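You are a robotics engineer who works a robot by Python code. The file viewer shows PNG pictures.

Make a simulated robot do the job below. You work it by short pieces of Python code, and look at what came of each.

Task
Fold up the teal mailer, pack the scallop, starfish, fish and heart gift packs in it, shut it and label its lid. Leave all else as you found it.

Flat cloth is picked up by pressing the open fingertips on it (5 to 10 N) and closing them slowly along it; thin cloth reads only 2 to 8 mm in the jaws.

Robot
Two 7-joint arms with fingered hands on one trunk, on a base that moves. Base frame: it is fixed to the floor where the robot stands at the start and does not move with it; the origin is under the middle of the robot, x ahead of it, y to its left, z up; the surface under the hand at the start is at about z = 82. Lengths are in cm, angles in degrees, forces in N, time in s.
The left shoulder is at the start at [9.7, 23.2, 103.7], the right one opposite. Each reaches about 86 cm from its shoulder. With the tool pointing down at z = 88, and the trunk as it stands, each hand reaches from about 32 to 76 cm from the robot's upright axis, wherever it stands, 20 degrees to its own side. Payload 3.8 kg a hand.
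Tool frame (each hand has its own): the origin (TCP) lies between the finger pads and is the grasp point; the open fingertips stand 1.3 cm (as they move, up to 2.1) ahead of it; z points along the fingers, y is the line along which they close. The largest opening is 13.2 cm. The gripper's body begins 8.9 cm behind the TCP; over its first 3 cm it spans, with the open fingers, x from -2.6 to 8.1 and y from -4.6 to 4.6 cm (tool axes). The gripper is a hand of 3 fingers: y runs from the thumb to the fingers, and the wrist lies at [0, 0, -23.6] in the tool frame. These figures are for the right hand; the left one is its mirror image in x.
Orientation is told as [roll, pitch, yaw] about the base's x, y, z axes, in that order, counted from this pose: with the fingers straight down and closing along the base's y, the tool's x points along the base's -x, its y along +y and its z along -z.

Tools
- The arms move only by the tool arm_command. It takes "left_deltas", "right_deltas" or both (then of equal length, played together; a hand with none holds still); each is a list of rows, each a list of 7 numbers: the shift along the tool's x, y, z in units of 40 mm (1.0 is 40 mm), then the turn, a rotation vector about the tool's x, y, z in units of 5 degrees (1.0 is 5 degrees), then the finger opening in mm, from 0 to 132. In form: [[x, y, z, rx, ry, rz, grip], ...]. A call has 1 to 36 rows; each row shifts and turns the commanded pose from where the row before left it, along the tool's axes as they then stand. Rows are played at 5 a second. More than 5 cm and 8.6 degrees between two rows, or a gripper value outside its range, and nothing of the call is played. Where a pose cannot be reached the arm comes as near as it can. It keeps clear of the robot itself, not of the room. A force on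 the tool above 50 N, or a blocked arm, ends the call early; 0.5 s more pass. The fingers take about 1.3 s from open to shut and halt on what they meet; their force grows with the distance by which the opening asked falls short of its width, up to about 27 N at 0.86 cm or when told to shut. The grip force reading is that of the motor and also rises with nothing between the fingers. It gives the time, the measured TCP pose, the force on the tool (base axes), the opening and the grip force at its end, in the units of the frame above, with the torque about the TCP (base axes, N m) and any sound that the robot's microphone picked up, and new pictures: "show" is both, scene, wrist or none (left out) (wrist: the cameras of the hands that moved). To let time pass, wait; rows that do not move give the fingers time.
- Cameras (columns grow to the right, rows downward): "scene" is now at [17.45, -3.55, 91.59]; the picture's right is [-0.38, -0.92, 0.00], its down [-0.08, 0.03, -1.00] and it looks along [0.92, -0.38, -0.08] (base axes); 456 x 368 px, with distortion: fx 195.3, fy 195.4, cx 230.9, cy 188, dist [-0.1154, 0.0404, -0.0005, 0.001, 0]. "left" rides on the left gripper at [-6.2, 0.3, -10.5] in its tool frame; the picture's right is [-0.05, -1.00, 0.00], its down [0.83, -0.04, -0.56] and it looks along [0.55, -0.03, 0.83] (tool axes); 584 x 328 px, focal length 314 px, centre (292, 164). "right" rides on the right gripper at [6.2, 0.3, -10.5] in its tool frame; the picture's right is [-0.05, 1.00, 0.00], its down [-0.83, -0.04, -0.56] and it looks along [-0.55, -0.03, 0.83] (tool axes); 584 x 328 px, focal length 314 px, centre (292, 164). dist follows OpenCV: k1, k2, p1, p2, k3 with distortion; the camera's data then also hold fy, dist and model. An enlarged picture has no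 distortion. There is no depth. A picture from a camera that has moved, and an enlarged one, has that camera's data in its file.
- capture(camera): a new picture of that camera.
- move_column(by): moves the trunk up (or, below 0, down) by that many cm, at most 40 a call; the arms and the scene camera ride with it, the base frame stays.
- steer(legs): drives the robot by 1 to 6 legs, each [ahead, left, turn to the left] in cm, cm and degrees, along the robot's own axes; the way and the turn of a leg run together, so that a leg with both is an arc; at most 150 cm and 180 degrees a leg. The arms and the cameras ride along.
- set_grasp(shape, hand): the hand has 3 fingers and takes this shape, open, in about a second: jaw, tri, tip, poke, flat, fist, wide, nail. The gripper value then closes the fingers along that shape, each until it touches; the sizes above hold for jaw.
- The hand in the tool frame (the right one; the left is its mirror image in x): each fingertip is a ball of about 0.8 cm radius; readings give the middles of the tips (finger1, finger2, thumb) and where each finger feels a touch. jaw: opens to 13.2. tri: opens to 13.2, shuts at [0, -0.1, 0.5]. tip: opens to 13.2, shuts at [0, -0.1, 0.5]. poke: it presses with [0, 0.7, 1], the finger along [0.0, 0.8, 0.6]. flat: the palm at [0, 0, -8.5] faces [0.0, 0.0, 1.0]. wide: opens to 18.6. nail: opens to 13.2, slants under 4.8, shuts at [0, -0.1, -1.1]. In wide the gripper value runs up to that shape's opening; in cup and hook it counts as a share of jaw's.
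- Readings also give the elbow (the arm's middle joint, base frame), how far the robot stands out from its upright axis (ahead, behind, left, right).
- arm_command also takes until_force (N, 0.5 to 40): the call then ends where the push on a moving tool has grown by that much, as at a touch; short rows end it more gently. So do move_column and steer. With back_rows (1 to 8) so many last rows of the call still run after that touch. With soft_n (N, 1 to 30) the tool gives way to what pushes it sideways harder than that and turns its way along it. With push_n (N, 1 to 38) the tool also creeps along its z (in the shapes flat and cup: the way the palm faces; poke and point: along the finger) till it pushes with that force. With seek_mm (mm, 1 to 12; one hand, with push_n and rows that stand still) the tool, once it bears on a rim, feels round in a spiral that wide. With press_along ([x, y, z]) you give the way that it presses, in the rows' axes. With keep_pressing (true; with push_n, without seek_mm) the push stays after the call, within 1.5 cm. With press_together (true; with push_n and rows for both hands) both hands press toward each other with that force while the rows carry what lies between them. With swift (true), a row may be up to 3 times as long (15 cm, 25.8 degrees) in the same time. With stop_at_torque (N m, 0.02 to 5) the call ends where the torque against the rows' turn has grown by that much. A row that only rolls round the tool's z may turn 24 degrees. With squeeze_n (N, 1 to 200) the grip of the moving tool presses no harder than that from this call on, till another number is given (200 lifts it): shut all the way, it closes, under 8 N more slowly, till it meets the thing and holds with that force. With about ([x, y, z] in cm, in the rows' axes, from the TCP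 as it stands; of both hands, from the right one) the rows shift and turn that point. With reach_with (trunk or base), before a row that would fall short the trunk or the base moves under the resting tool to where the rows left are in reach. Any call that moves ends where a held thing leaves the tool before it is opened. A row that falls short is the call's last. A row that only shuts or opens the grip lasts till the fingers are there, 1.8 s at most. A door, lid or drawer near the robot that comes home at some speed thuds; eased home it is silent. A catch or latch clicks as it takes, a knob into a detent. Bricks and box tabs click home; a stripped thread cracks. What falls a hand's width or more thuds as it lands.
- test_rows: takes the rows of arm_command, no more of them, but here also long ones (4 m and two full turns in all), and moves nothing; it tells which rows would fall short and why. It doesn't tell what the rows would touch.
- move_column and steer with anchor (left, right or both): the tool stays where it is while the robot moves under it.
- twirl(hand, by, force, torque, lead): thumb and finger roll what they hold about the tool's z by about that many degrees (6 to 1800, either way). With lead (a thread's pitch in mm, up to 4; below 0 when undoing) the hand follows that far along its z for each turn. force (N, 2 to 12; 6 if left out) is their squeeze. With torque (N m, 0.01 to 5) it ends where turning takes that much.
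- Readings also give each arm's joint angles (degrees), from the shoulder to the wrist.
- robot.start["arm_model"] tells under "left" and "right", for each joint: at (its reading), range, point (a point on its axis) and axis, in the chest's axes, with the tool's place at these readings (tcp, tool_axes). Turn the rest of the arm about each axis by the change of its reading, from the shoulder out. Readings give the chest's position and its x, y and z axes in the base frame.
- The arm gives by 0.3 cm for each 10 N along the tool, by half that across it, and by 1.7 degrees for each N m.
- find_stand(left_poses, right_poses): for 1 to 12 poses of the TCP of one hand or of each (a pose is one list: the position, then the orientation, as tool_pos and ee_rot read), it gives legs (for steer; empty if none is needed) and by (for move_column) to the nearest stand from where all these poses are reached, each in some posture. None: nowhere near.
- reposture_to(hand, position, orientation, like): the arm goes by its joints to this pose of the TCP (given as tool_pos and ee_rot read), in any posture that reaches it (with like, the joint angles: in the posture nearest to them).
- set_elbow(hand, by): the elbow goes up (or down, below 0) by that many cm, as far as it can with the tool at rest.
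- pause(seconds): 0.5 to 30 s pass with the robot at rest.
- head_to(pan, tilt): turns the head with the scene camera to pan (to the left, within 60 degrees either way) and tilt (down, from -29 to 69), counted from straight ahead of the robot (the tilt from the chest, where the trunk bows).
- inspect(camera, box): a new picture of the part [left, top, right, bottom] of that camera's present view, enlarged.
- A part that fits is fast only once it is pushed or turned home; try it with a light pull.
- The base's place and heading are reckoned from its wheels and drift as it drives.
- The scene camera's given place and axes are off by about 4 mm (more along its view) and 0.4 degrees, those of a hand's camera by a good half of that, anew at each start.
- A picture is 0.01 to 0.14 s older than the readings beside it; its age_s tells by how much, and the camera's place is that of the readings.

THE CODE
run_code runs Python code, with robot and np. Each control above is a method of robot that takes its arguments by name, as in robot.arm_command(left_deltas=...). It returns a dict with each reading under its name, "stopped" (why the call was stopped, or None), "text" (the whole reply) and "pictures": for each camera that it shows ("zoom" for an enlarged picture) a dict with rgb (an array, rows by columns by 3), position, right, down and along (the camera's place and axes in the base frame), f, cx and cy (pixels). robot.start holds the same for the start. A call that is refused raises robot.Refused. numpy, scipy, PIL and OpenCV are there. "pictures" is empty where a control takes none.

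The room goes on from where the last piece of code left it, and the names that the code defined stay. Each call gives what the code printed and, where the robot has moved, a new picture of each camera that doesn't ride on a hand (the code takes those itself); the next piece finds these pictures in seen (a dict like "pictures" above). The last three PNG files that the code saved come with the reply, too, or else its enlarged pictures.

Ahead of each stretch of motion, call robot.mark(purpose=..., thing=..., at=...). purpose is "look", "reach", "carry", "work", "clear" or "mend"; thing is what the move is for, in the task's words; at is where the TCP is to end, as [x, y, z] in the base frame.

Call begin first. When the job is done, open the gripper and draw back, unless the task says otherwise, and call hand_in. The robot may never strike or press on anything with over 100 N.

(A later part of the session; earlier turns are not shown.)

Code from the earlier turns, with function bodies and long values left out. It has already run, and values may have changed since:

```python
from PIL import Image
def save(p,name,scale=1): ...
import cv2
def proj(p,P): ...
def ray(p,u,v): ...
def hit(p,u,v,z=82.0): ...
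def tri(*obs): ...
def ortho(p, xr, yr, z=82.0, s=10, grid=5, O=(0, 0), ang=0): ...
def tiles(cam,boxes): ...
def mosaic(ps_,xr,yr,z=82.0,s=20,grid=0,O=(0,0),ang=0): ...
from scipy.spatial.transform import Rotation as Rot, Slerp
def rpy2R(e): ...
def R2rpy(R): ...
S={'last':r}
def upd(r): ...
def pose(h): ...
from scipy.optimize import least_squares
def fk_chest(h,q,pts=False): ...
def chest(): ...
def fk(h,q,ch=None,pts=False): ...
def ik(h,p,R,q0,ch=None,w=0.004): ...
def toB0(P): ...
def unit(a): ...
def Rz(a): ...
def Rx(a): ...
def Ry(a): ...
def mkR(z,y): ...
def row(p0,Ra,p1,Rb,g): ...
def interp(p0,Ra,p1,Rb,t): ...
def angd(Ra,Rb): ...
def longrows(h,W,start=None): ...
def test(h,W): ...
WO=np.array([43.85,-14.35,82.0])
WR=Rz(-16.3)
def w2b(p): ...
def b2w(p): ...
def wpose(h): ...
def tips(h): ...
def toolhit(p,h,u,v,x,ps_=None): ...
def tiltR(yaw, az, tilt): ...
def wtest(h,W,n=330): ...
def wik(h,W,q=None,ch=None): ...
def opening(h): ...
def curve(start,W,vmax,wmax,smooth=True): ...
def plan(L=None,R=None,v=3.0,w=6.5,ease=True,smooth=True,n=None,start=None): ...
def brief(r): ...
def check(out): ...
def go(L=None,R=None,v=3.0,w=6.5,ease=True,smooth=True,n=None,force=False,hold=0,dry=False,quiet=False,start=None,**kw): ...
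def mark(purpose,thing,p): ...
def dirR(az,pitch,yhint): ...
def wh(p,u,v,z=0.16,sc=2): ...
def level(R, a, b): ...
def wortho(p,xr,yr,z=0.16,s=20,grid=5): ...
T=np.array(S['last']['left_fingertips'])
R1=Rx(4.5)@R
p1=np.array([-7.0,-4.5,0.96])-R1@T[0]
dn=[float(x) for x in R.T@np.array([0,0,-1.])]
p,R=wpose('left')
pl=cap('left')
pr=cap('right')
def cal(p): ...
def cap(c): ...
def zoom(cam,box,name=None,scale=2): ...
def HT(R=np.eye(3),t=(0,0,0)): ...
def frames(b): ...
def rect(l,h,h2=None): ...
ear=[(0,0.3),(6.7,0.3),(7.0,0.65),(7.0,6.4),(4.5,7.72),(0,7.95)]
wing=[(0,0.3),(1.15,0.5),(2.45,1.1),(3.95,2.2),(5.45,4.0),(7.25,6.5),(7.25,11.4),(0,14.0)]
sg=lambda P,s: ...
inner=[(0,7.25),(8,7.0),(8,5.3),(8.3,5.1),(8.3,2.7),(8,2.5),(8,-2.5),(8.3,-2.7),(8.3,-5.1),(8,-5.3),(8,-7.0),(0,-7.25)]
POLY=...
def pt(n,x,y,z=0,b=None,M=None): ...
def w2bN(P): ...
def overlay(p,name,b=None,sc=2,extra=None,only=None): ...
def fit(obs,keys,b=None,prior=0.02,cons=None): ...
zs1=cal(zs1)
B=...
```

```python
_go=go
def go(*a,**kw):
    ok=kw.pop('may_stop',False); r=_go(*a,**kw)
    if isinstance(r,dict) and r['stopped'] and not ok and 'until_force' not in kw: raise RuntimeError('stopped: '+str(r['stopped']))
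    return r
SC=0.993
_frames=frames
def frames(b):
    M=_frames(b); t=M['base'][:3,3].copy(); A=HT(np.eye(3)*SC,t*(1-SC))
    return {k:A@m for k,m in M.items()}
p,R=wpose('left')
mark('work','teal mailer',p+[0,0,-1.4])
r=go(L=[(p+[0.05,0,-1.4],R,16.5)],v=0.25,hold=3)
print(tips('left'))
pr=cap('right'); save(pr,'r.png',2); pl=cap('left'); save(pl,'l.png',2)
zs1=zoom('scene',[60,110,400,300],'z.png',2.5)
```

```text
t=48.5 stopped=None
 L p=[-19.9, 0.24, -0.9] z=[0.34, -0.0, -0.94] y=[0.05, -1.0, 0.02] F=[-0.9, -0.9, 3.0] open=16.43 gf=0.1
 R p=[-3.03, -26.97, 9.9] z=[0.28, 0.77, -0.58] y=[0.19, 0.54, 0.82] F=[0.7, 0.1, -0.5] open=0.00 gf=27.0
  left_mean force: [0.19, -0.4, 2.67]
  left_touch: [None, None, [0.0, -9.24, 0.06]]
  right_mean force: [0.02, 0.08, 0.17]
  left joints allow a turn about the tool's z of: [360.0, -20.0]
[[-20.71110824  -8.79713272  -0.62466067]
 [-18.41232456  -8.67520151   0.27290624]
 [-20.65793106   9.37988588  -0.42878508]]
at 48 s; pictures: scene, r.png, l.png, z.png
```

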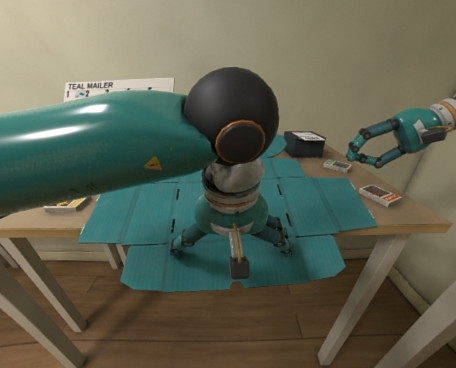

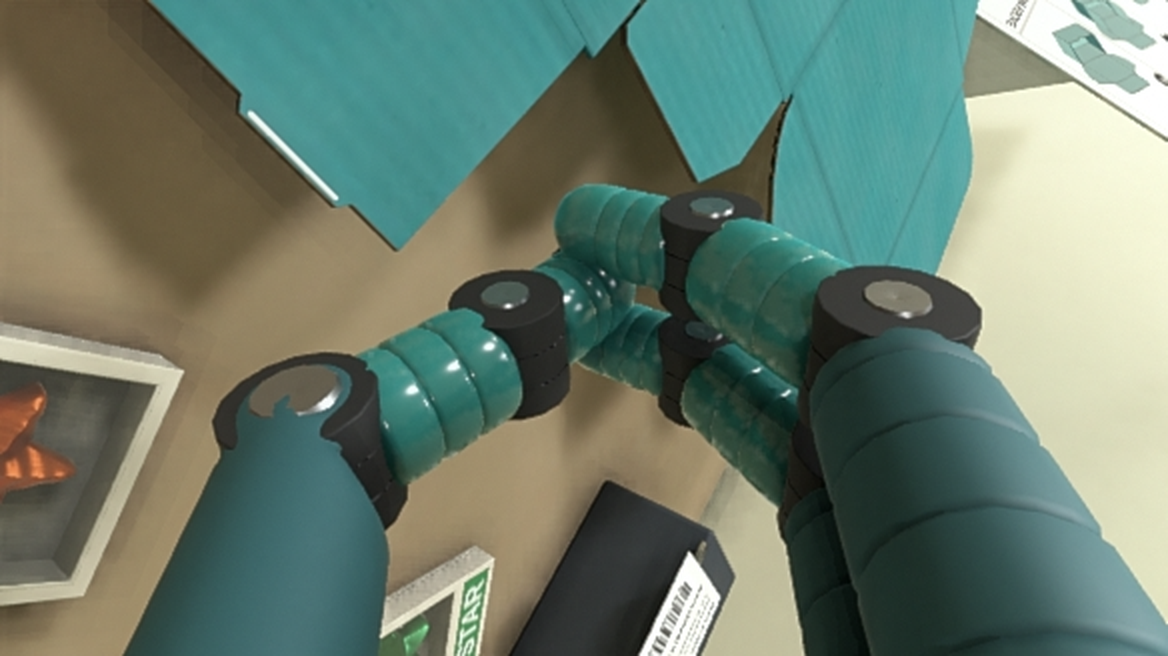

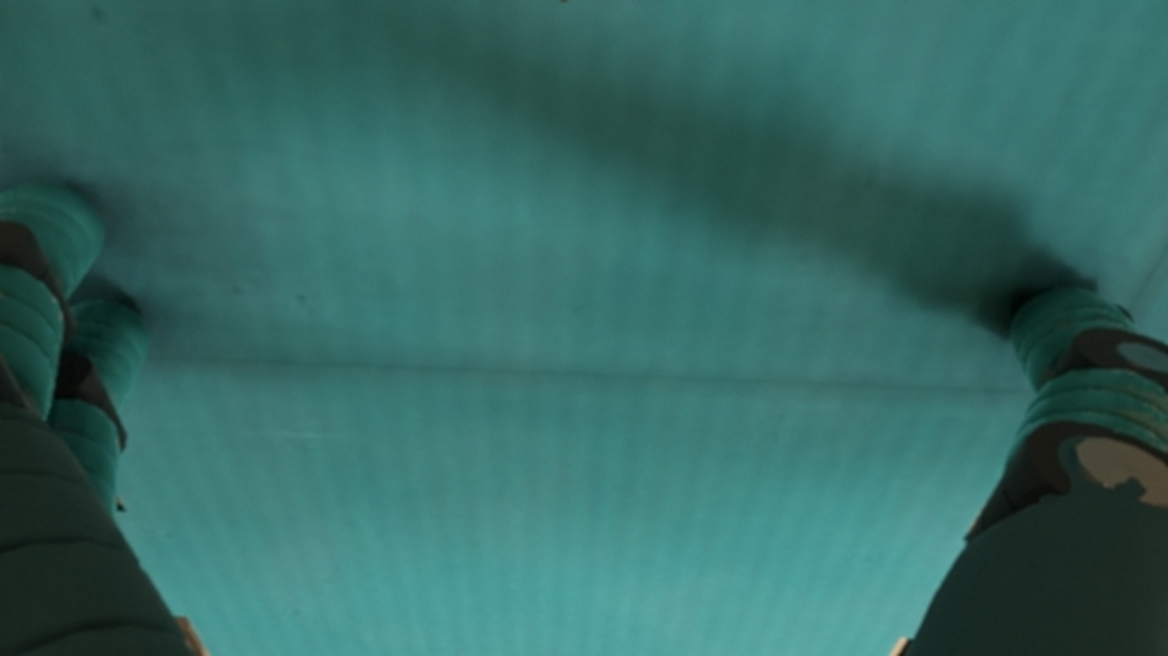

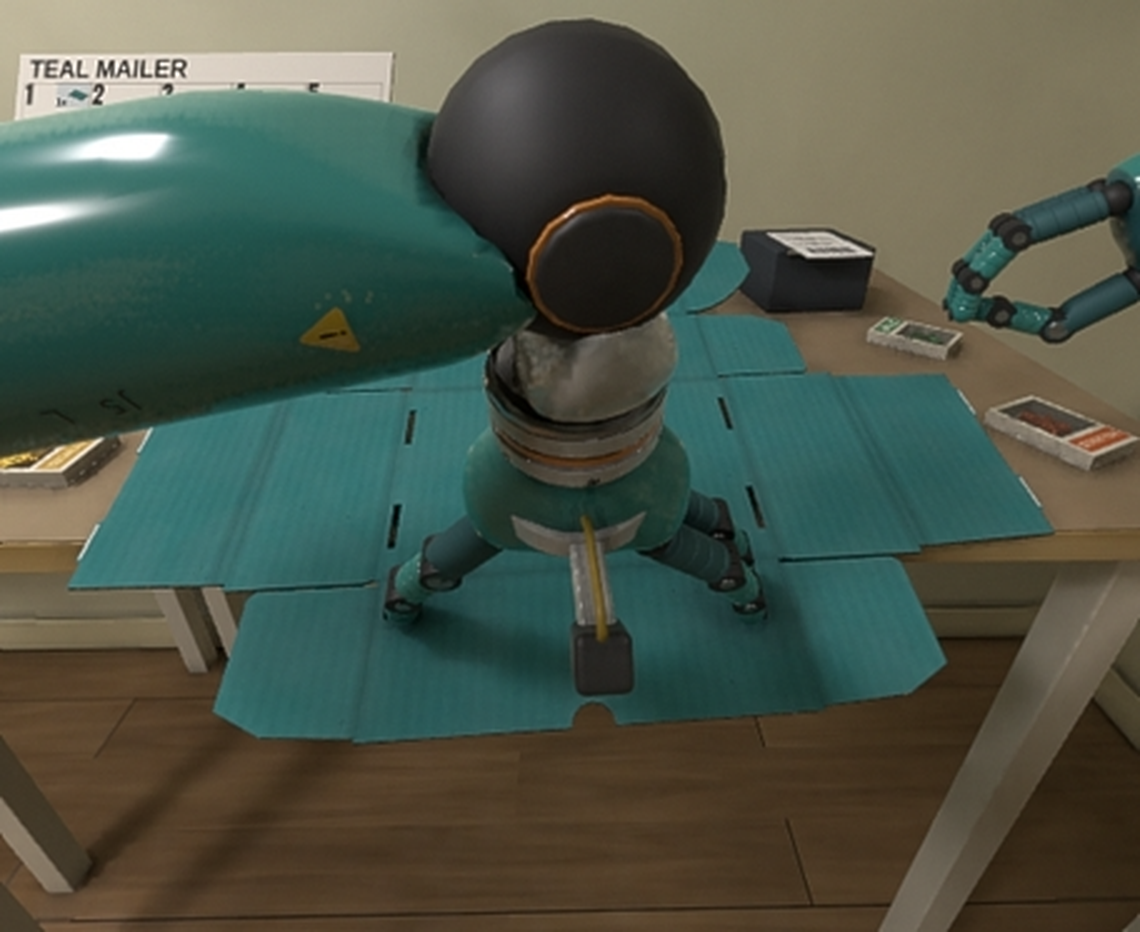

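```python
B['pitch']=15;B['z']=1.5
B=fit([(zs1,2.5,[('IL',8,7,70,587),('IR',8,-7,1053,533),('IR',8,7,949,375),('FL',7,6.4,215,711),('FR',7,-6.4,945,661),('F',8.1,-11.37,355,743),('F',8.1,11.37,822,710),('KR',7,6.4,786,324),('WR',7.25,11.4,734,243),('WR',7.25,6.5,750,268),('SR',8.3,-7.65,919,551),('SL',8.3,7.65,223,588),('base',5.4,-11,721,398),('base',2.4,-11,730,428),('base',-2.4,-11,750,486),('base',-5.4,-11,762,527),('base',5.4,11,413,410),('base',2.4,11,408,444),('base',-2.4,11,398,505),('base',-5.4,11,391,548)]),
 (pr,2,[('IR',8,7,399,248),('SR',8.3,7.65,593,56),('KR',7,6.4,699,180),('KR',0,7.95,786,99)])],
 ['u','v','z','yaw','pitch','roll','F','K','LID','SL','SR'])
overlay(zs1,'z.png',sc=2.5); overlay(pr,'r.png')
for n,x,y in (('K',0,-11.37),('K',8.2,-11.37),('KR',7,0.6),('KR',7,6.4),('WR',7.25,6.5),('LID',14.65,-10.55),('TUCK',7.5,0),('IR',8,7),('IR',8,-7),('base',-7.5,-11.6),('base',-7.5,11.6)): print(n,x,y,np.round(pt(n,x,y),1))
```

```text
{'u': -11.17, 'v': 0.36, 'z': 2.07, 'yaw': 3.82, 'pitch': 19.08, 'roll': -1.29, 'F': -2.11, 'K': -2.67, 'LID': -1.08, 'SL': 0.46, 'SR': -0.57} res [0.17 0.2  0.33 0.07 0.17 0.12 0.03 0.25 0.29 0.1  0.15 0.19 0.09 0.03
 0.14 0.09 0.08 0.02 0.07 0.06 0.17 0.07 0.17 0.12]
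K 0 -11.37 [ -3.5 -10.4   4.7]
K 8.2 -11.37 [ 4.3 -9.9  7. ]
KR 7 0.6 [ -2.5 -17.3   5.1]
KR 7 6.4 [  3.  -17.    6.7]
WR 7.25 6.5 [ 10.9 -15.9   8.9]
LID 14.65 -10.55 [18.3 -8.2 10.9]
TUCK 7.5 0 [24.8  2.7 12.6]
IR 8 7 [ -2.9 -27.5   4.8]
IR 8 -7 [-16.  -28.4   0.2]
base -7.5 -11.6 [-17.5 -11.6  -0.1]
base -7.5 11.6 [-18.9  11.4  -0.6]
at 48 s; pictures: z.png, r.png
```

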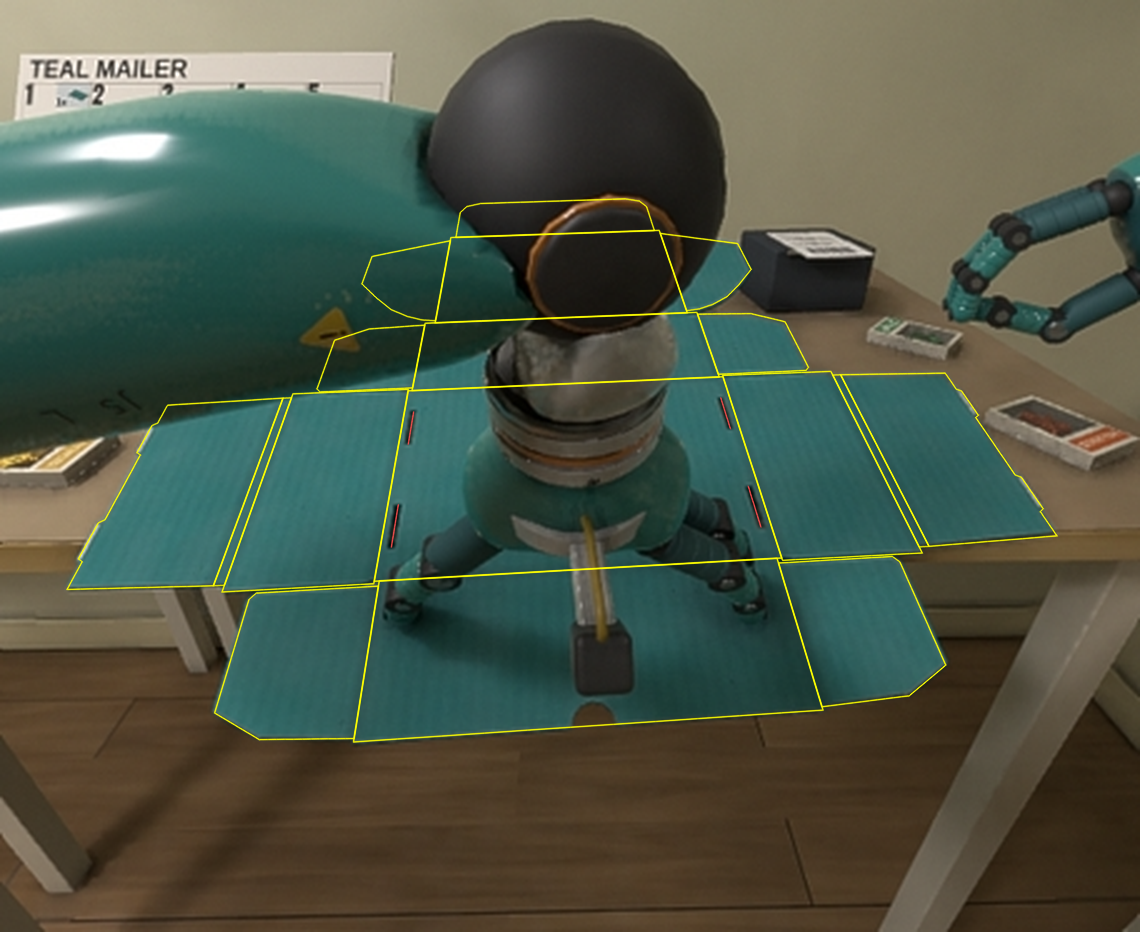

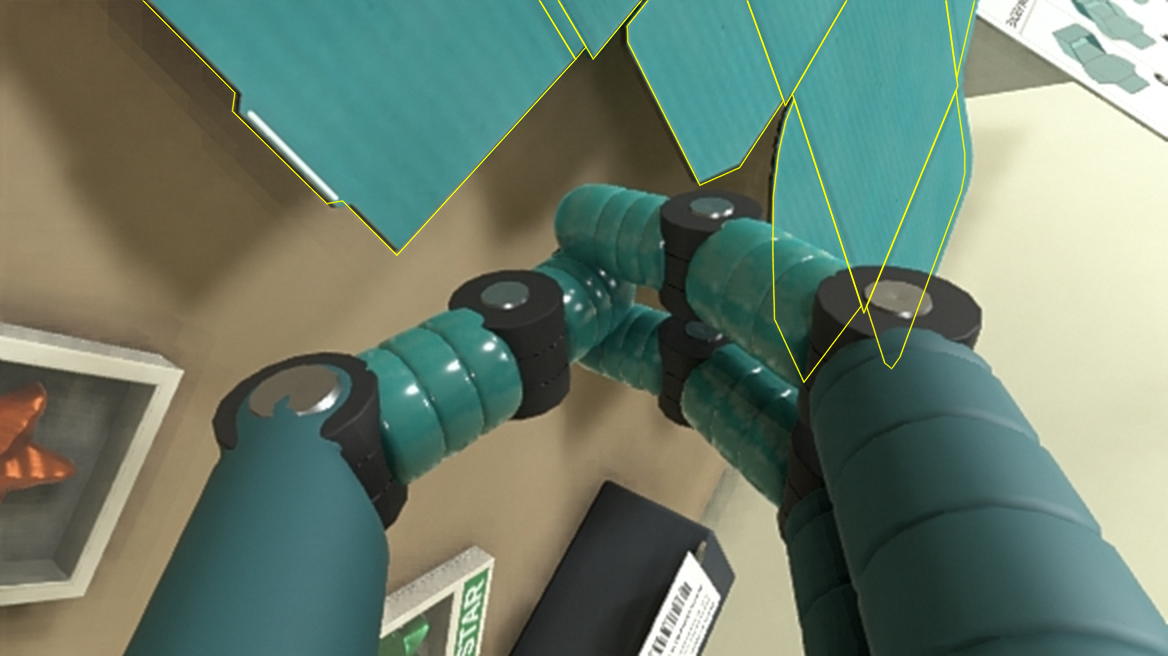

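```python
def handpts(h,g):
    t=np.clip(g/13.2,0,1.3); m=1 if h=='right' else -1
    sh=np.array([(3.0,-9.6),(3.7,-4.4),(2.2,-1.3),(0.6,0.45)]); op=np.array([(3.0,-9.6),(5.8,-5.4),(7.0,-2.1),(7.43,0.5)])
    J=sh+(op-sh)*t; 
    if t<=1: J[3,1]+=0.6*4*t*(1-t); J[2,1]+=0.35*4*t*(1-t)
    rad=[1.2,1.15,0.98,0.8]; out=[]
    for nm,x,s in (('f1',1.2*m,1),('f2',-1.2*m,1),('th',0,-1)):
        for i in range(3):
            for a in (0,0.33,0.66):
                q=J[i]+(J[i+1]-J[i])*a; out.append((nm+'pmd'[i],(x,s*q[0],q[1]),rad[i]+(rad[i+1]-rad[i])*a))
        out.append((nm+'T',(x,s*J[3,0],J[3,1]),0.8))
    for y in (-1.8,0,1.8):
        for z in (-11.5,-13.5): out.append(('body',(0,y,z),2.9))
    out+=[('body',(0,0,-16),3.6),('body',(0,0,-19),3.7),('wrist',(0,0,-23.6),5.0),('cam',(6.6*m,0.3,-10.8),1.8),('cam',(4.8*m,0,-12.5),0.8),('body',(-3.8*m,0,-14.5),1.6)]
    return [o[0] for o in out],np.array([o[1] for o in out],float),np.array([o[2] for o in out])
def pdist(P2,poly):
    poly=np.array(poly,float); A=poly;Bb=np.roll(poly,-1,0); d=Bb-A
    t=np.clip(((P2[:,None]-A)*d).sum(-1)/(d*d).sum(-1),0,1); D=np.linalg.norm(P2[:,None]-A-t[...,None]*d,axis=-1).min(1)
    y=P2[:,1:2];x=P2[:,0:1]
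    with np.errstate(all='ignore'): ins=(((A[:,1]>y)!=(Bb[:,1]>y))&(x<d[:,0]*(y-A[:,1])/d[:,1]+A[:,0])).sum(1)%2==1
    return np.where(ins,0,D)
OBS={'table':(np.array([15.6,12,-1.5]),0,(31.2,57.3,1.6)),'disp':(np.array([29.3,-27.5,4.05]),6,(5.6,6.3,4.05)),'label':(np.array([22.5,-28.2,8.0]),6,(2.2,3.9,0.1)),
 'starfish':(np.array([-4.7,-36.2,0.7]),24.5,(3.8,2.8,0.7)),'star':(np.array([14.6,-35,0.7]),47,(3.8,2.8,0.7)),'scallop':(np.array([-8.1,37.2,0.7]),1,(2.8,3.8,0.7)),'heart':(np.array([4.4,39.1,0.7]),4,(2.8,3.8,0.7))}
SHEET=np.array([(11.3,20.4,0),(17.3,62,0),(28.7,59.6,26.4),(22.7,18,26.4)])
def clear(h,p,R,g,b=None,thr=0.6,skip=()):
    nm,P,rd=handpts(h,g); P=np.asarray(p)+P@R.T; M=frames(b or B); res={}
    for n,poly in POLY.items():
        Q=(np.linalg.inv(M[n])@np.c_[P,np.ones(len(P))].T).T; d=np.hypot(pdist(Q[:,:2],poly),Q[:,2])-rd-0.08; i=d.argmin(); res[n]=(d[i],nm[i]+('+' if Q[i,2]>0 else '-'))
    for n,(c,a,hs) in OBS.items():
        Q=np.abs((P-c)@Rz(a))-hs; d=np.linalg.norm(np.maximum(Q,0),axis=1)+np.minimum(Q.max(1),0)-rd; i=d.argmin(); res[n]=(d[i],nm[i])
    e1=unit(SHEET[1]-SHEET[0]);e3=unit(np.cross(e1,SHEET[3]-SHEET[0]));e2=np.cross(e3,e1);E=np.stack([e1,e2,e3],1)
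    Q=(P-SHEET[0])@E; d=np.hypot(pdist(Q[:,:2],((SHEET-SHEET[0])@E)[:,:2]),Q[:,2])-rd-0.3; i=d.argmin(); res['sheet']=(d[i],nm[i])
    return ' '.join('%s:%s %.1f'%(n,w,d) for n,(d,w) in res.items() if d<thr and n not in skip)
def hh(pl_,Rl,gl,pr_,Rr,gr):
    a,P,r1=handpts('left',gl);b_,Q,r2=handpts('right',gr); D=np.linalg.norm((pl_+P@Rl.T)[:,None]-(pr_+Q@Rr.T)[None],axis=-1)-r1[:,None]-r2[None]
    i,j=np.unravel_index(D.argmin(),D.shape); return round(D.min(),1),a[i],b_[j]
def mkRx(z,x):
    z=unit(z); x=np.asarray(x,float); x=unit(x-z*(x@z)); return np.stack([x,np.cross(z,x),z],1)
def azp(az,pitch):
    a,b=np.radians(az),np.radians(pitch); return np.array((np.cos(a)*np.cos(b),np.sin(a)*np.cos(b),-np.sin(b)))
Bt=dict(B); Bf=dict(B,u=-11.0,z=0.17,pitch=0,roll=0,F=0,K=0,LID=0,SL=0,SR=0)
Ru=mkRx(azp(52,13),(0,0,1))
Wu=[((1.5,-27,7),mkRx(azp(58,22),(-0.5,0,1)),0),((6.5,-20,4.2),Ru,0),((11.5,-11.5,3.9),Ru,0)]
print(wtest('right',Wu)); q=wik('right',Wu)
for p,R,g in go(R=Wu,v=2,dry=True)['right']: print(np.round(p,1),clear('right',p,R,g,Bt,1.0))
```

```text
right hand would fall short: row 3 (row 3: the arm is stretched; short by 6.2 cm and 0.0 degrees; the last pose is in reach with the trunk moved by -10.0 cm; with reach_with the robot looks for a place from which the rows are in reach) right fingertips at the last pose, as now bent (base frame): [[52.3, -28.5, 86.9], [51.9, -28.
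   [  1.5 -27.    7. ] [ 51.  45. -23.  48. 121. -60. -20.] 0.0 0.0 elbow [-39. -42.  20.]
   [  6.5 -20.    4.2] [ 56.  30. -16.  31. 121. -54.  -7.] 0.0 0.0 elbow [-36. -34.  18.]
   [ 11.5 -11.5   3.9] [ 69.  19. -14.  11. 120. -50. -15.] 1.5 1.9 elbow [-32. -27.  23.]
rows 23 test: right hand would fall short: row 20, 21, 22 (row 20: the arm is stretched; short by 2.0 cm and 0.0 degrees; the last pose is in reach with the trunk moved by -10.0 cm; with reach_with the robot looks for a place from which the rows are in reach)
right 
Traceback (most recent call last):
  File "code32", line 46, in <module>
    for p,R,g in go(R=Wu,v=2,dry=True)['right']: print(np.round(p,1),clear('right',p,R,g,Bt,1.0))
                 ~~^^^^^^^^^^^^^^^^^^^
  File "code30", line 5, in go
    if isinstance(r,dict) and r['stopped'] and not ok and 'until_force' not in kw: raise RuntimeError('stopped: '+str(r['stopped']))
                              ~^^^^^^^^^^^
KeyError: 'stopped'
at 48 s; pictures: scene
```

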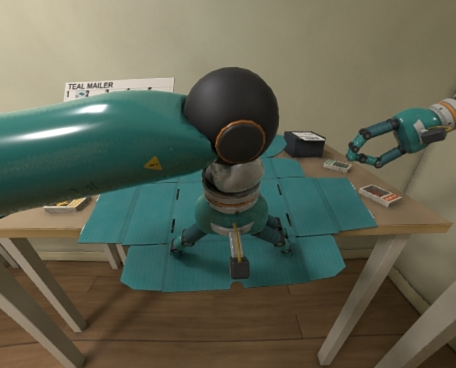

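```python
def go(*a,**kw):
    ok=kw.pop('may_stop',False); r=_go(*a,**kw)
    if not kw.get('dry') and r['stopped'] and not ok and 'until_force' not in kw: raise RuntimeError('stopped: '+str(r['stopped']))
    return r
def chest_at(dz,dx=0,dy=0):
    r=S['last']; x,y,hd=r['robot x, y, heading']; up=r['trunk travel left (down, up)'][1]-dz
    t=(15.7-up)/15.0; cx=5.3+(-0.7-5.3)*t; cz=102.5+15.2*t; tl=30.9+(9.45-30.9)*t
    return np.array([x,y,0])+Rz(hd)@np.array([cx+dx,dy,cz]), Rz(hd)@Ry(tl)
def ext(h,q,ch):
    P=fk(h,q,ch,True)[2]; return np.linalg.norm(P[5]-P[1])
pLn,RLn=wpose('left')
RLh=tiltR(160,-20,44)
for dz,dx in ((0,0),(-10,0),(-14,0),(0,7),(-6,4)):
    ch=chest_at(dz,dx); print('dz,dx',dz,dx)
    q=np.array(S['last']['left_joint angles']); 
    for t in (0.33,0.66,1): q,e,ea=ik('left',w2b(pLn),WR@RLn,q,chest_at(dz*t,dx*t))
    print(' L now',np.round(q),round(e,1),round(ea,1),'elbow',np.round(b2w(fk('left',q,ch,True)[2][3])))
    wik('left',[((-8,0.4,2),RLh,0)],q,ch)
    wik('right',Wu[2:]+[((-1,-12,17),mkRx(azp(80,20),(-1,0,0)),0),((-1,-15,4.5),mkRx(azp(80,30),(-1,0,0)),0)],None,ch)
```

```text
dz,dx 0 0
 L now [  56.   20.  -54.  103. -149.  101.  166.] 0.0 0.0 elbow [-37.  28.  15.]
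   [-8.   0.4  2. ] [  60.   31.  -60.   99. -158.   68.  147.] 0.0 0.0 elbow [-35.  33.  18.]
   [ 11.5 -11.5   3.9] [ 69.  19. -13.  11. 119. -51. -15.] 1.4 1.7 elbow [-32. -27.  23.]
   [ -1 -12  17] [ 61.  33. -12.  53. 104. -79. -76.] 0.0 0.0 elbow [-34. -36.  21.]
   [ -1.  -15.    4.5] [ 61.  31. -18.  36.  99. -78. -93.] 0.0 0.0 elbow [-34. -34.  21.]
dz,dx -10 0
 L now [  76.   25.  -47.  116. -138.  115.  172.] 1.1 2.0 elbow [-30.  28.   8.]
   [-8.   0.4  2. ] [  78.   38.  -52.  115. -150.   85.  149.] 0.0 0.0 elbow [-29.  34.  11.]
   [ 11.5 -11.5   3.9] [ 70.  40. -27.  60. 113. -37.  24.] 0.0 0.0 elbow [-32. -37.   9.]
   [ -1 -12  17] [ 73.  47. -12.  75. 109. -76. -57.] 0.0 0.0 elbow [-31. -40.  13.]
   [ -1.  -15.    4.5] [ 68.  47. -17.  70. 104. -76. -69.] 0.0 0.0 elbow [-33. -41.  10.]
dz,dx -14 0
 L now [  86.   30.  -44.  119. -130.  115.  172.] 2.9 5.4 elbow [-27.  29.   6.]
   [-8.   0.4  2. ] [  88.   41.  -49.  120. -145.   91.  151.] 0.0 0.0 elbow [-26.  34.   9.]
   [ 11.5 -11.5   3.9] [ 76.  49. -30.  71. 110. -34.  36.] 0.0 0.0 elbow [-31. -40.   7.]
   [ -1 -12  17] [ 80.  52. -11.  80. 111. -76. -51.] 0.0 0.0 elbow [-30. -41.  10.]
   [ -1.  -15.    4.5] [ 73.  53. -15.  77. 106. -77. -62.] 0.0 0.0 elbow [-32. -43.   8.]
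dz,dx 0 7
 L now [  50.   19.  -57.  115. -154.  109.  171.] 0.0 0.0 elbow [-32.  28.  12.]
   [-8.   0.4  2. ] [  55.   33.  -62.  113. -164.   77.  153.] 0.0 0.0 elbow [-30.  35.  17.]
   [ 11.5 -11.5   3.9] [ 49.  28. -22.  53. 115. -40.   7.] 0.0 0.0 elbow [-32. -34.  15.]
   [ -1 -12  17] [ 47.  39. -12.  79. 106. -73. -65.] 0.0 0.0 elbow [-33. -40.  17.]
   [ -1.  -15.    4.5] [ 45.  38. -18.  69. 100. -73. -79.] 0.0 0.0 elbow [-34. -40.  16.]
dz,dx -6 4
 L now [  64.   21.  -51.  119. -146.  115.  172.] 0.7 1.3 elbow [-30.  28.   8.]
   [-8.   0.4  2. ] [  67.   36.  -55.  117. -157.   84.  151.] 0.0 0.0 elbow [-29.  35.  13.]
   [ 11.5 -11.5   3.9] [ 59.  38. -28.  63. 115. -35.  20.] 0.0 0.0 elbow [-31. -38.  11.]
   [ -1 -12  17] [ 61.  45. -12.  81. 109. -73. -58.] 0.0 0.0 elbow [-32. -41.  14.]
   [ -1.  -15.    4.5] [ 56.  45. -17.  74. 103. -74. -71.] 0.0 0.0 elbow [-33. -42.  12.]
at 48 s; pictures: none, as the robot has not moved
```

```python
mark('reach','teal mailer back wall',(3.5,-27,10))
r=upd(robot.steer(legs=[[6.5,0,0]],anchor='left')); brief(r); print(r['robot x, y, heading'],r['left_joint angles'],tips('left'))
pr=cap('right'); overlay(pr,'r.png')
zs1=zoom('scene',[40,100,456,368]); overlay(zs1,'z.png',sc=2.5)
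```

```text
t=50.7 stopped=None
 L p=[-19.88, 0.27, -0.98] z=[0.34, -0.0, -0.94] y=[0.05, -1.0, 0.02] F=[-1.2, -0.4, 2.2] open=16.65 gf=0.0
 R p=[3.43, -26.95, 9.87] z=[0.28, 0.77, -0.58] y=[0.19, 0.54, 0.82] F=[-0.3, 0.4, -0.8] open=0.00 gf=27.3
  left_touch: [None, None, [0.02, -9.09, 0.08]]
[-11.4, 1.93, -16.2] [51.4, 19.8, -58.5, 114.0, -152.4, 106.9, 172.7] [[-20.63418163  -8.86009809  -0.68003145]
 [-18.47167541  -8.67175758   0.19990871]
 [-20.56697362   9.31897701  -0.52251387]]
at 51 s; pictures: scene, r.png, z.png
```

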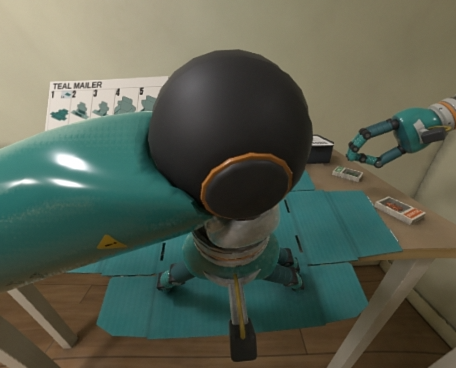

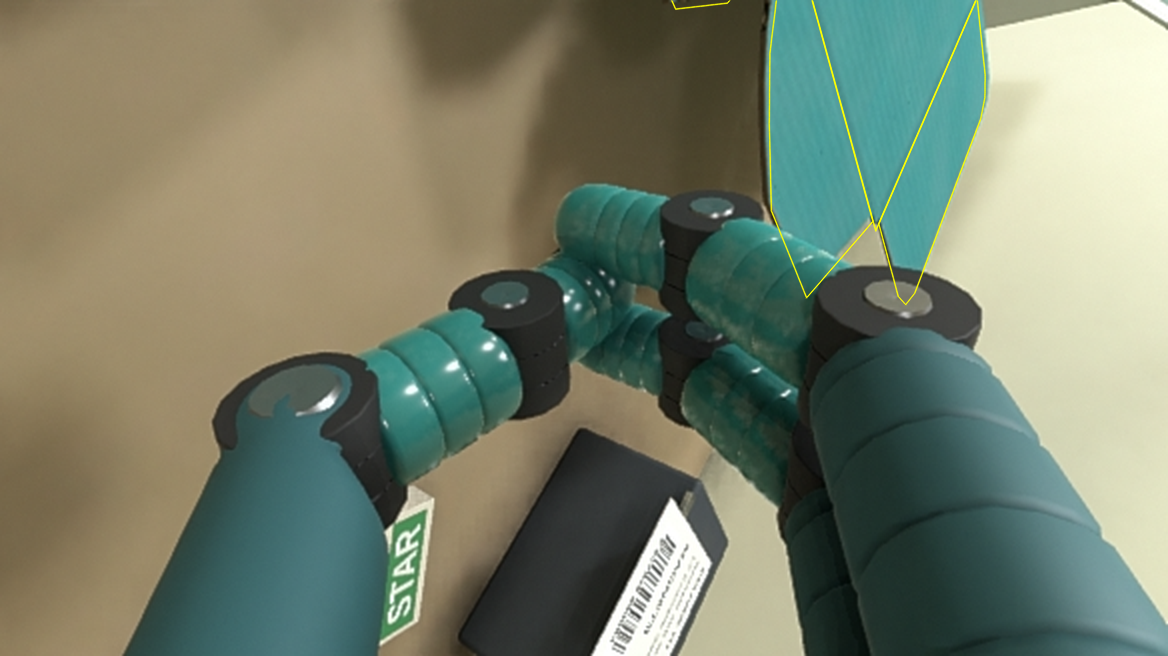

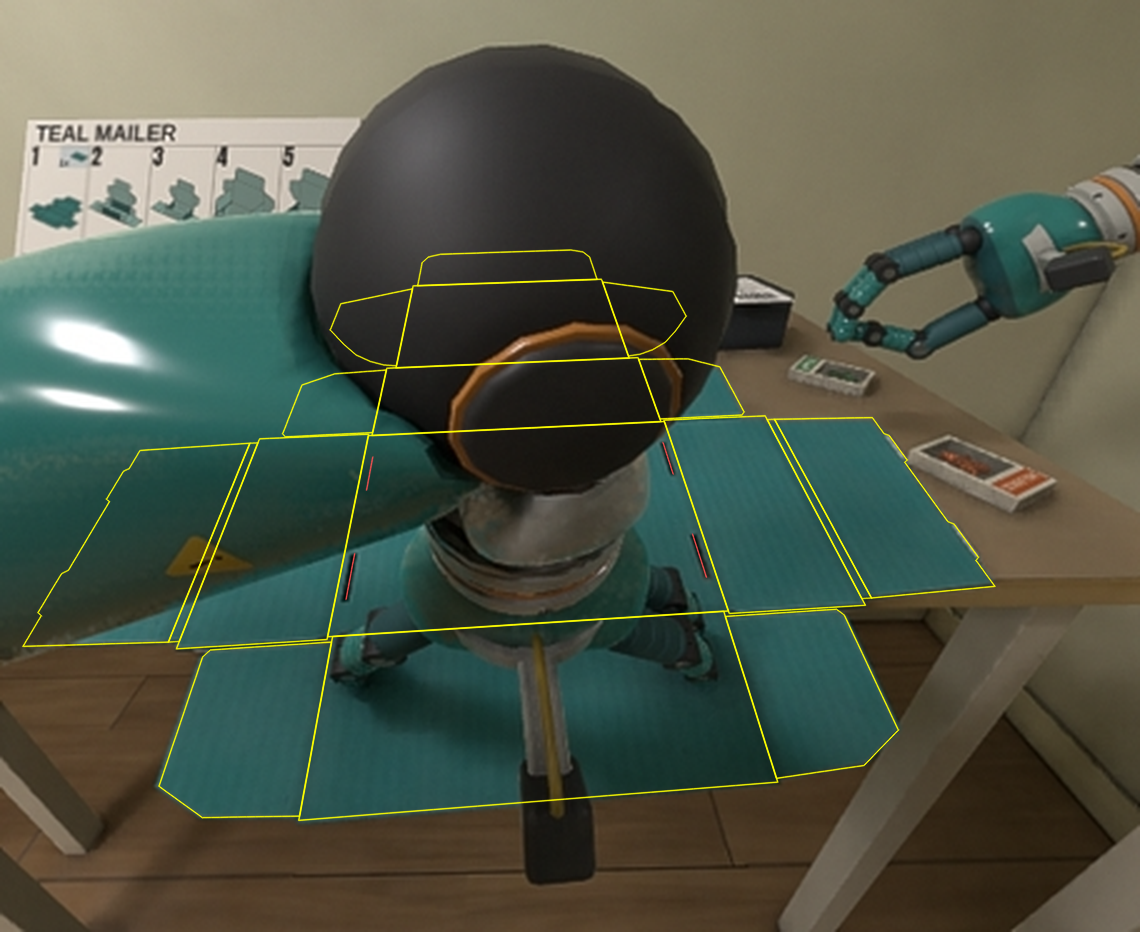

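```python
_hp=handpts
def handpts(h,g):
    nm,P,rd=_hp(h,g); m=1 if h=='right' else -1
    return nm+['cam','cam'],np.r_[P,[(7.3*m,0.3,-12.2),(8.1*m,0.3,-13.4)]],np.r_[rd,[1.6,1.6]]
def thumb(g): return np.array([0,-(g/2+0.87),0.45+0.6*4*(g/13.2)*(1-g/13.2)])
def wingpose(b,az,pitch,roll,g,gap=0.0,x=3.0,y=8.5):
    T=pt('WR',x,y,-(0.9+gap),b=b); a=np.radians(roll)
    R=mkR(azp(az,pitch),(-np.sin(a),0,np.cos(a))); return T-R@thumb(g),R,g
p0=wingpose(Bt,52,15,15,6,gap=1.5); print(np.round(p0[0],1))
Wu=[(p0[0]-p0[1][:,2]*7+[1,-1,0],p0[1],6),p0]
P=go(R=Wu,v=2,dry=True)['right']
for p,R,g in P: print(np.round(p,1),clear('right',p,R,g,Bt,1.2))
def bk(th,d=20): return dict(Bf,K=th,LID=0.45*d,WR=0.4*d)
def arcpose(th):
    az=np.interp(th,[25,60,90,125],[52,66,80,88]); return wingpose(bk(th),az,np.interp(th,[25,90,125],[15,15,22]),np.interp(th,[25,90,125],[25,65,75]),6)
for th in (22,35,50,65,80,95,110,120):
    p,R,g=arcpose(th); print(th,np.round(p,1),clear('right',p,R,g,bk(th),1.5))
print(wtest('right',Wu+[arcpose(t) for t in (22,35,50,65,80,95,110,120)]))
```

```text
[ 12.5 -11.1  10.9]
rows 11 test: every row is in reach
right 
[  3.9 -26.3  10.3] 
[  4.8 -24.9  11.1] 
[  5.8 -23.3  11.8] 
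[  6.9 -21.7  12.3] 
[  7.8 -20.   12.6] 
[  8.8 -18.4  12.7] 
[  9.7 -16.7  12.7] WR:thT+ 0.4
[ 10.6 -15.   12.4] WR:thd- -0.6
[ 11.5 -13.2  11.9] WR:thd- -0.3
[ 12.2 -11.8  11.3] WR:thm- -0.1
[ 12.5 -11.1  10.9] WR:thm- -0.1
22 [ 11.1 -10.8  10.9] WR:thm+ -0.9
35 [  8.7 -10.8  13.9] WR:thd- -0.9
50 [  4.9 -11.   16.5] WR:thm+ -0.9
65 [  0.6 -11.5  18.1] WR:thm- -0.9
80 [ -4.1 -12.2  18.7] WR:thm- -0.4
95 [ -8.6 -12.9  18.2] WR:thT- -0.1
110 [-12.9 -13.4  16.8] WR:thT- -0.1
120 [-15.4 -13.7  15.3] WR:thT- -0.1
every row is in reach right fingertips at the last pose, as now bent (base frame): [[24.7, -23.2, 96.2], [25.6, -22.6, 98.4], [25.4, -23.2, 97.3]]
at 51 s; pictures: scene
```

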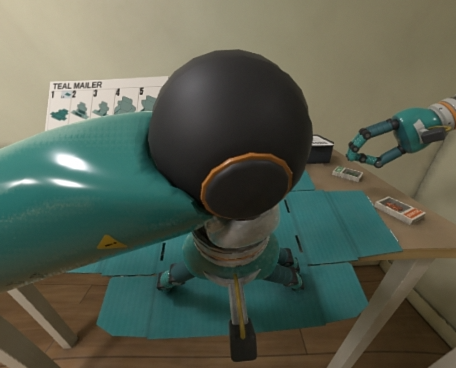

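```python
p0=wingpose(Bt,52,15,15,6,gap=2.8); print(np.round(p0[0],1))
Wu=[(p0[0]+[-5.5,-10,0.2],p0[1],6),p0]
P=go(R=Wu,v=1.8,dry=True)['right']
bad=[(np.round(p,1),clear('right',p,R,g,Bt,0.7)) for p,R,g in P]; print([b for b in bad if b[1]], clear('right',*p0,Bt,2.5))
if not any(b[1] for b in bad):
    mark('reach','teal mailer back wall',p0[0]); r=go(R=Wu,v=1.8); print(r['right_fingertips'],tips('right'))
    pr=cap('right'); overlay(pr,'r.png')
```

```text
[ 12.8 -11.1   9.7]
rows 12 test: every row is in reach
right 
[] LID:f1T+ 2.4 WR:thm- 1.1
t=53.5 stopped=None
 L p=[-19.86, 0.23, -1.0] z=[0.34, 0.0, -0.94] y=[0.06, -1.0, 0.02] F=[-0.3, -0.2, 2.3] open=16.59 gf=0.1
 R p=[12.85, -11.18, 9.85] z=[0.6, 0.76, -0.26] y=[-0.02, 0.33, 0.94] F=[0.1, -0.1, -0.8] open=5.93 gf=0.0
  left_touch: [[-1.2, 9.11, 0.2], None, [0.0, -9.2, 0.07]]
  right joints allow a turn about the tool's z of: [280.0, -90.0]
[[1.2, 3.85, 0.55], [-1.18, 3.83, 0.46], [0.02, -3.87, 0.42]] [[ 12.14558341  -8.81467953  13.08423665]
 [ 14.00245246 -10.21738196  13.59154642]
 [ 13.14470491 -12.14258215   6.08891533]]
at 53 s; pictures: scene, r.png
```

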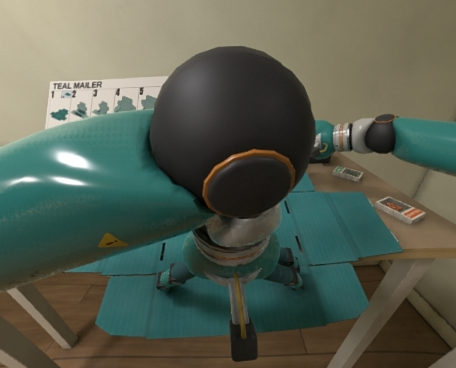

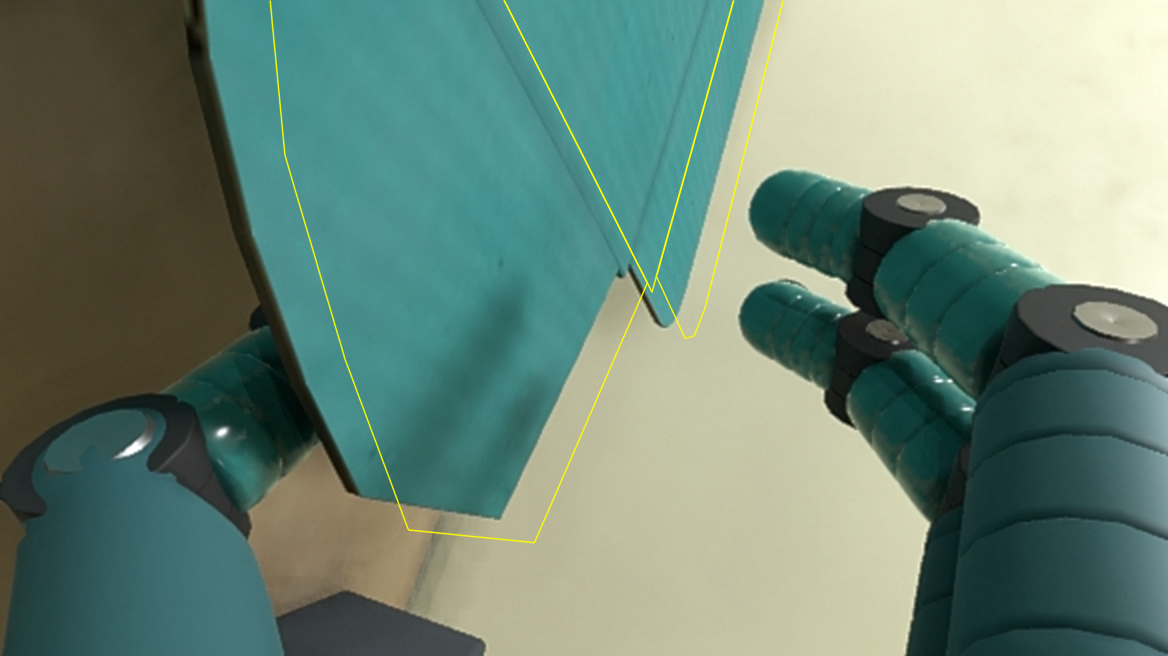

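```python
f1=np.array([-1.2,0.45,0.39])
RLh=tiltR(160,-20,44)
pH=np.array([-8.2,0.8,1.2])-RLh@f1
p,R=wpose('left')
WL_=[(p+[0.5,0,3.0],R,14),(p+[6,0,6.0],tiltR(172,-10,33),7),(pH+[-0.6,0,4.3],RLh,0)]
P=go(L=WL_,v=2.0,dry=True)['left']
print([(np.round(p,1),clear('left',p,R,g,Bt,0.7)) for p,R,g in P if clear('left',p,R,g,Bt,0.7)])
print(clear('left',pH,RLh,0,bk(120),4))
mark('reach','teal mailer base',pH)
r=go(L=WL_,v=2.0)
pr=cap('right'); overlay(pr,'r.png'); pl=cap('left'); overlay(pl,'l.png')
zs1=zoom('scene',[40,100,456,368]); overlay(zs1,'z.png',sc=2.5)
```

```text
rows 10 test: every row is in reach
left 
[(array([-19.8,   0.2,  -0.2]), 'base:f2T+ -0.5 F:f2T+ -0.6')]
base:f1T+ 0.1 F:cam+ 3.5 K:f2T+ 0.5 LID:body- -1.6 TUCK:wrist+ -1.1 WL:wrist+ 2.1 table:f1T 0.3
t=56.1 stopped=None
 L p=[-7.99, 1.25, 6.6] z=[0.65, -0.24, -0.72] y=[-0.34, -0.94, 0.0] F=[1.0, -0.3, -0.3] open=3.77 gf=0.0
 R p=[12.85, -11.17, 9.8] z=[0.6, 0.76, -0.26] y=[-0.02, 0.33, 0.94] F=[-0.2, -0.5, -0.1] open=5.96 gf=0.0
  right_touch: [None, None, [-0.03, -3.77, -2.55]]
  left joints allow a turn about the tool's z of: [360.0, -30.0]
at 57 s; pictures: scene, r.png, l.png, z.png
```

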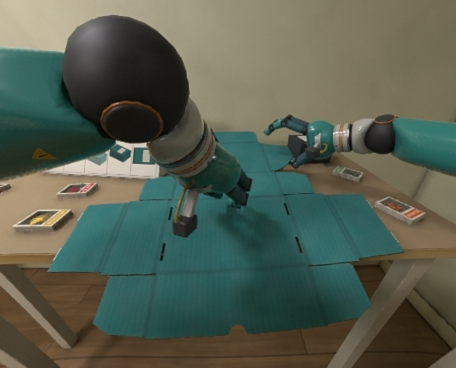

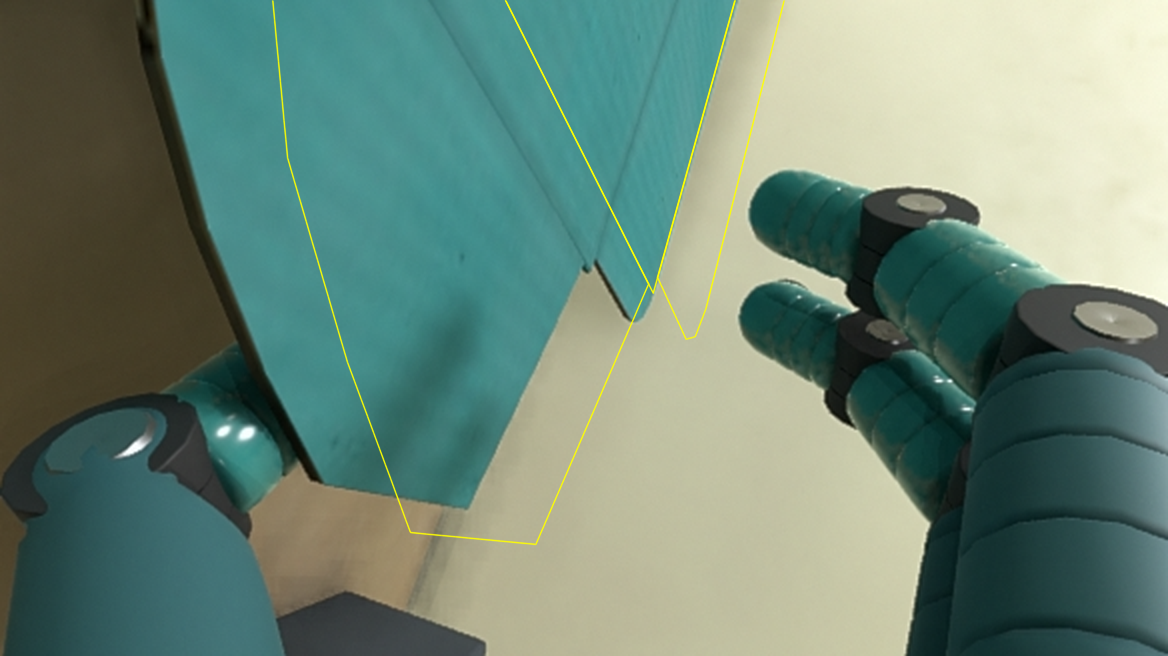

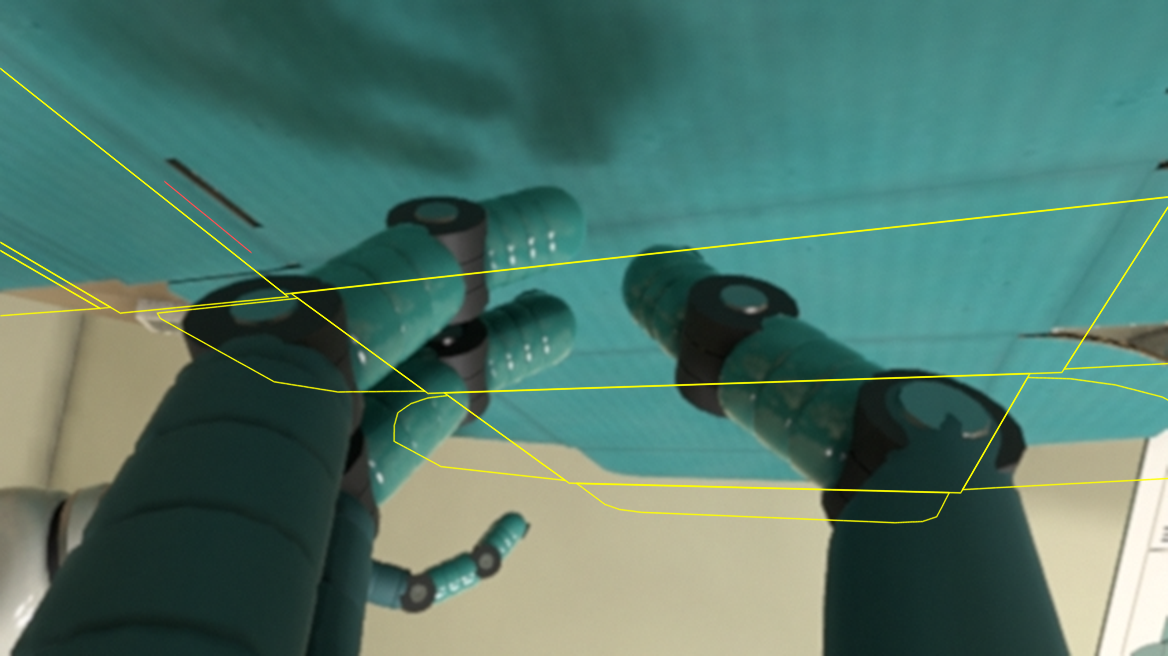

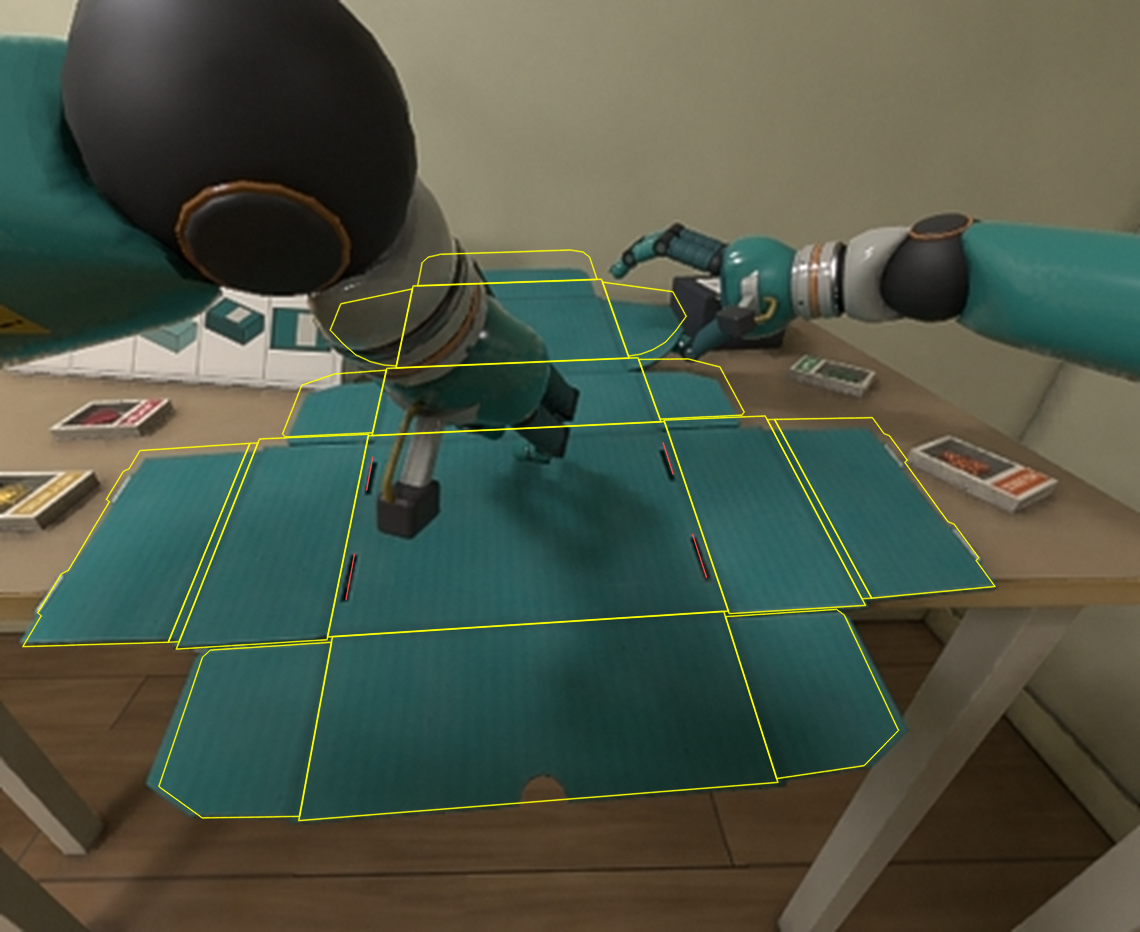

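```python
RLh=tiltR(160,-20,47)
pH=np.array([-9.4,0.8,1.2])-RLh@f1
pr_,Rr=wpose('right')
mark('work','teal mailer back wall',pH)
r=go(L=[(pH+[-0.4,0,2.4],RLh,0),(pH+[0,0,-0.6],RLh,0)],R=[(pr_+[-0.2,0,0],Rr,6),(pr_+[-1.3,0,0.2],Rr,6)],v=0.45,ease=False,until_force=14)
print(tips('left')[0])
pr=cap('right'); save(pr,'r.png',2); pl=cap('left'); save(pl,'l.png',2)
zs1=zoom('scene',[40,100,456,368],'z.png',2.5)
```

```text
t=60.0 stopped=None
 L p=[-8.83, 0.79, 2.25] z=[0.68, -0.26, -0.69] y=[-0.35, -0.94, 0.01] F=[-3.5, -0.1, 8.9] open=0.00 gf=26.9
 R p=[11.52, -11.2, 9.71] z=[0.6, 0.76, -0.26] y=[-0.02, 0.33, 0.94] F=[0.3, 0.3, -3.7] open=6.06 gf=0.2
  right_touch: [None, None, [0.39, -3.84, -2.14]]
  left joints allow a turn about the tool's z of: [360.0, 0.0]
  right joints allow a turn about the tool's z of: [280.0, -90.0]
[-9.43301201  1.13258444  1.27398514]
at 60 s; pictures: scene, r.png, l.png, z.png
```

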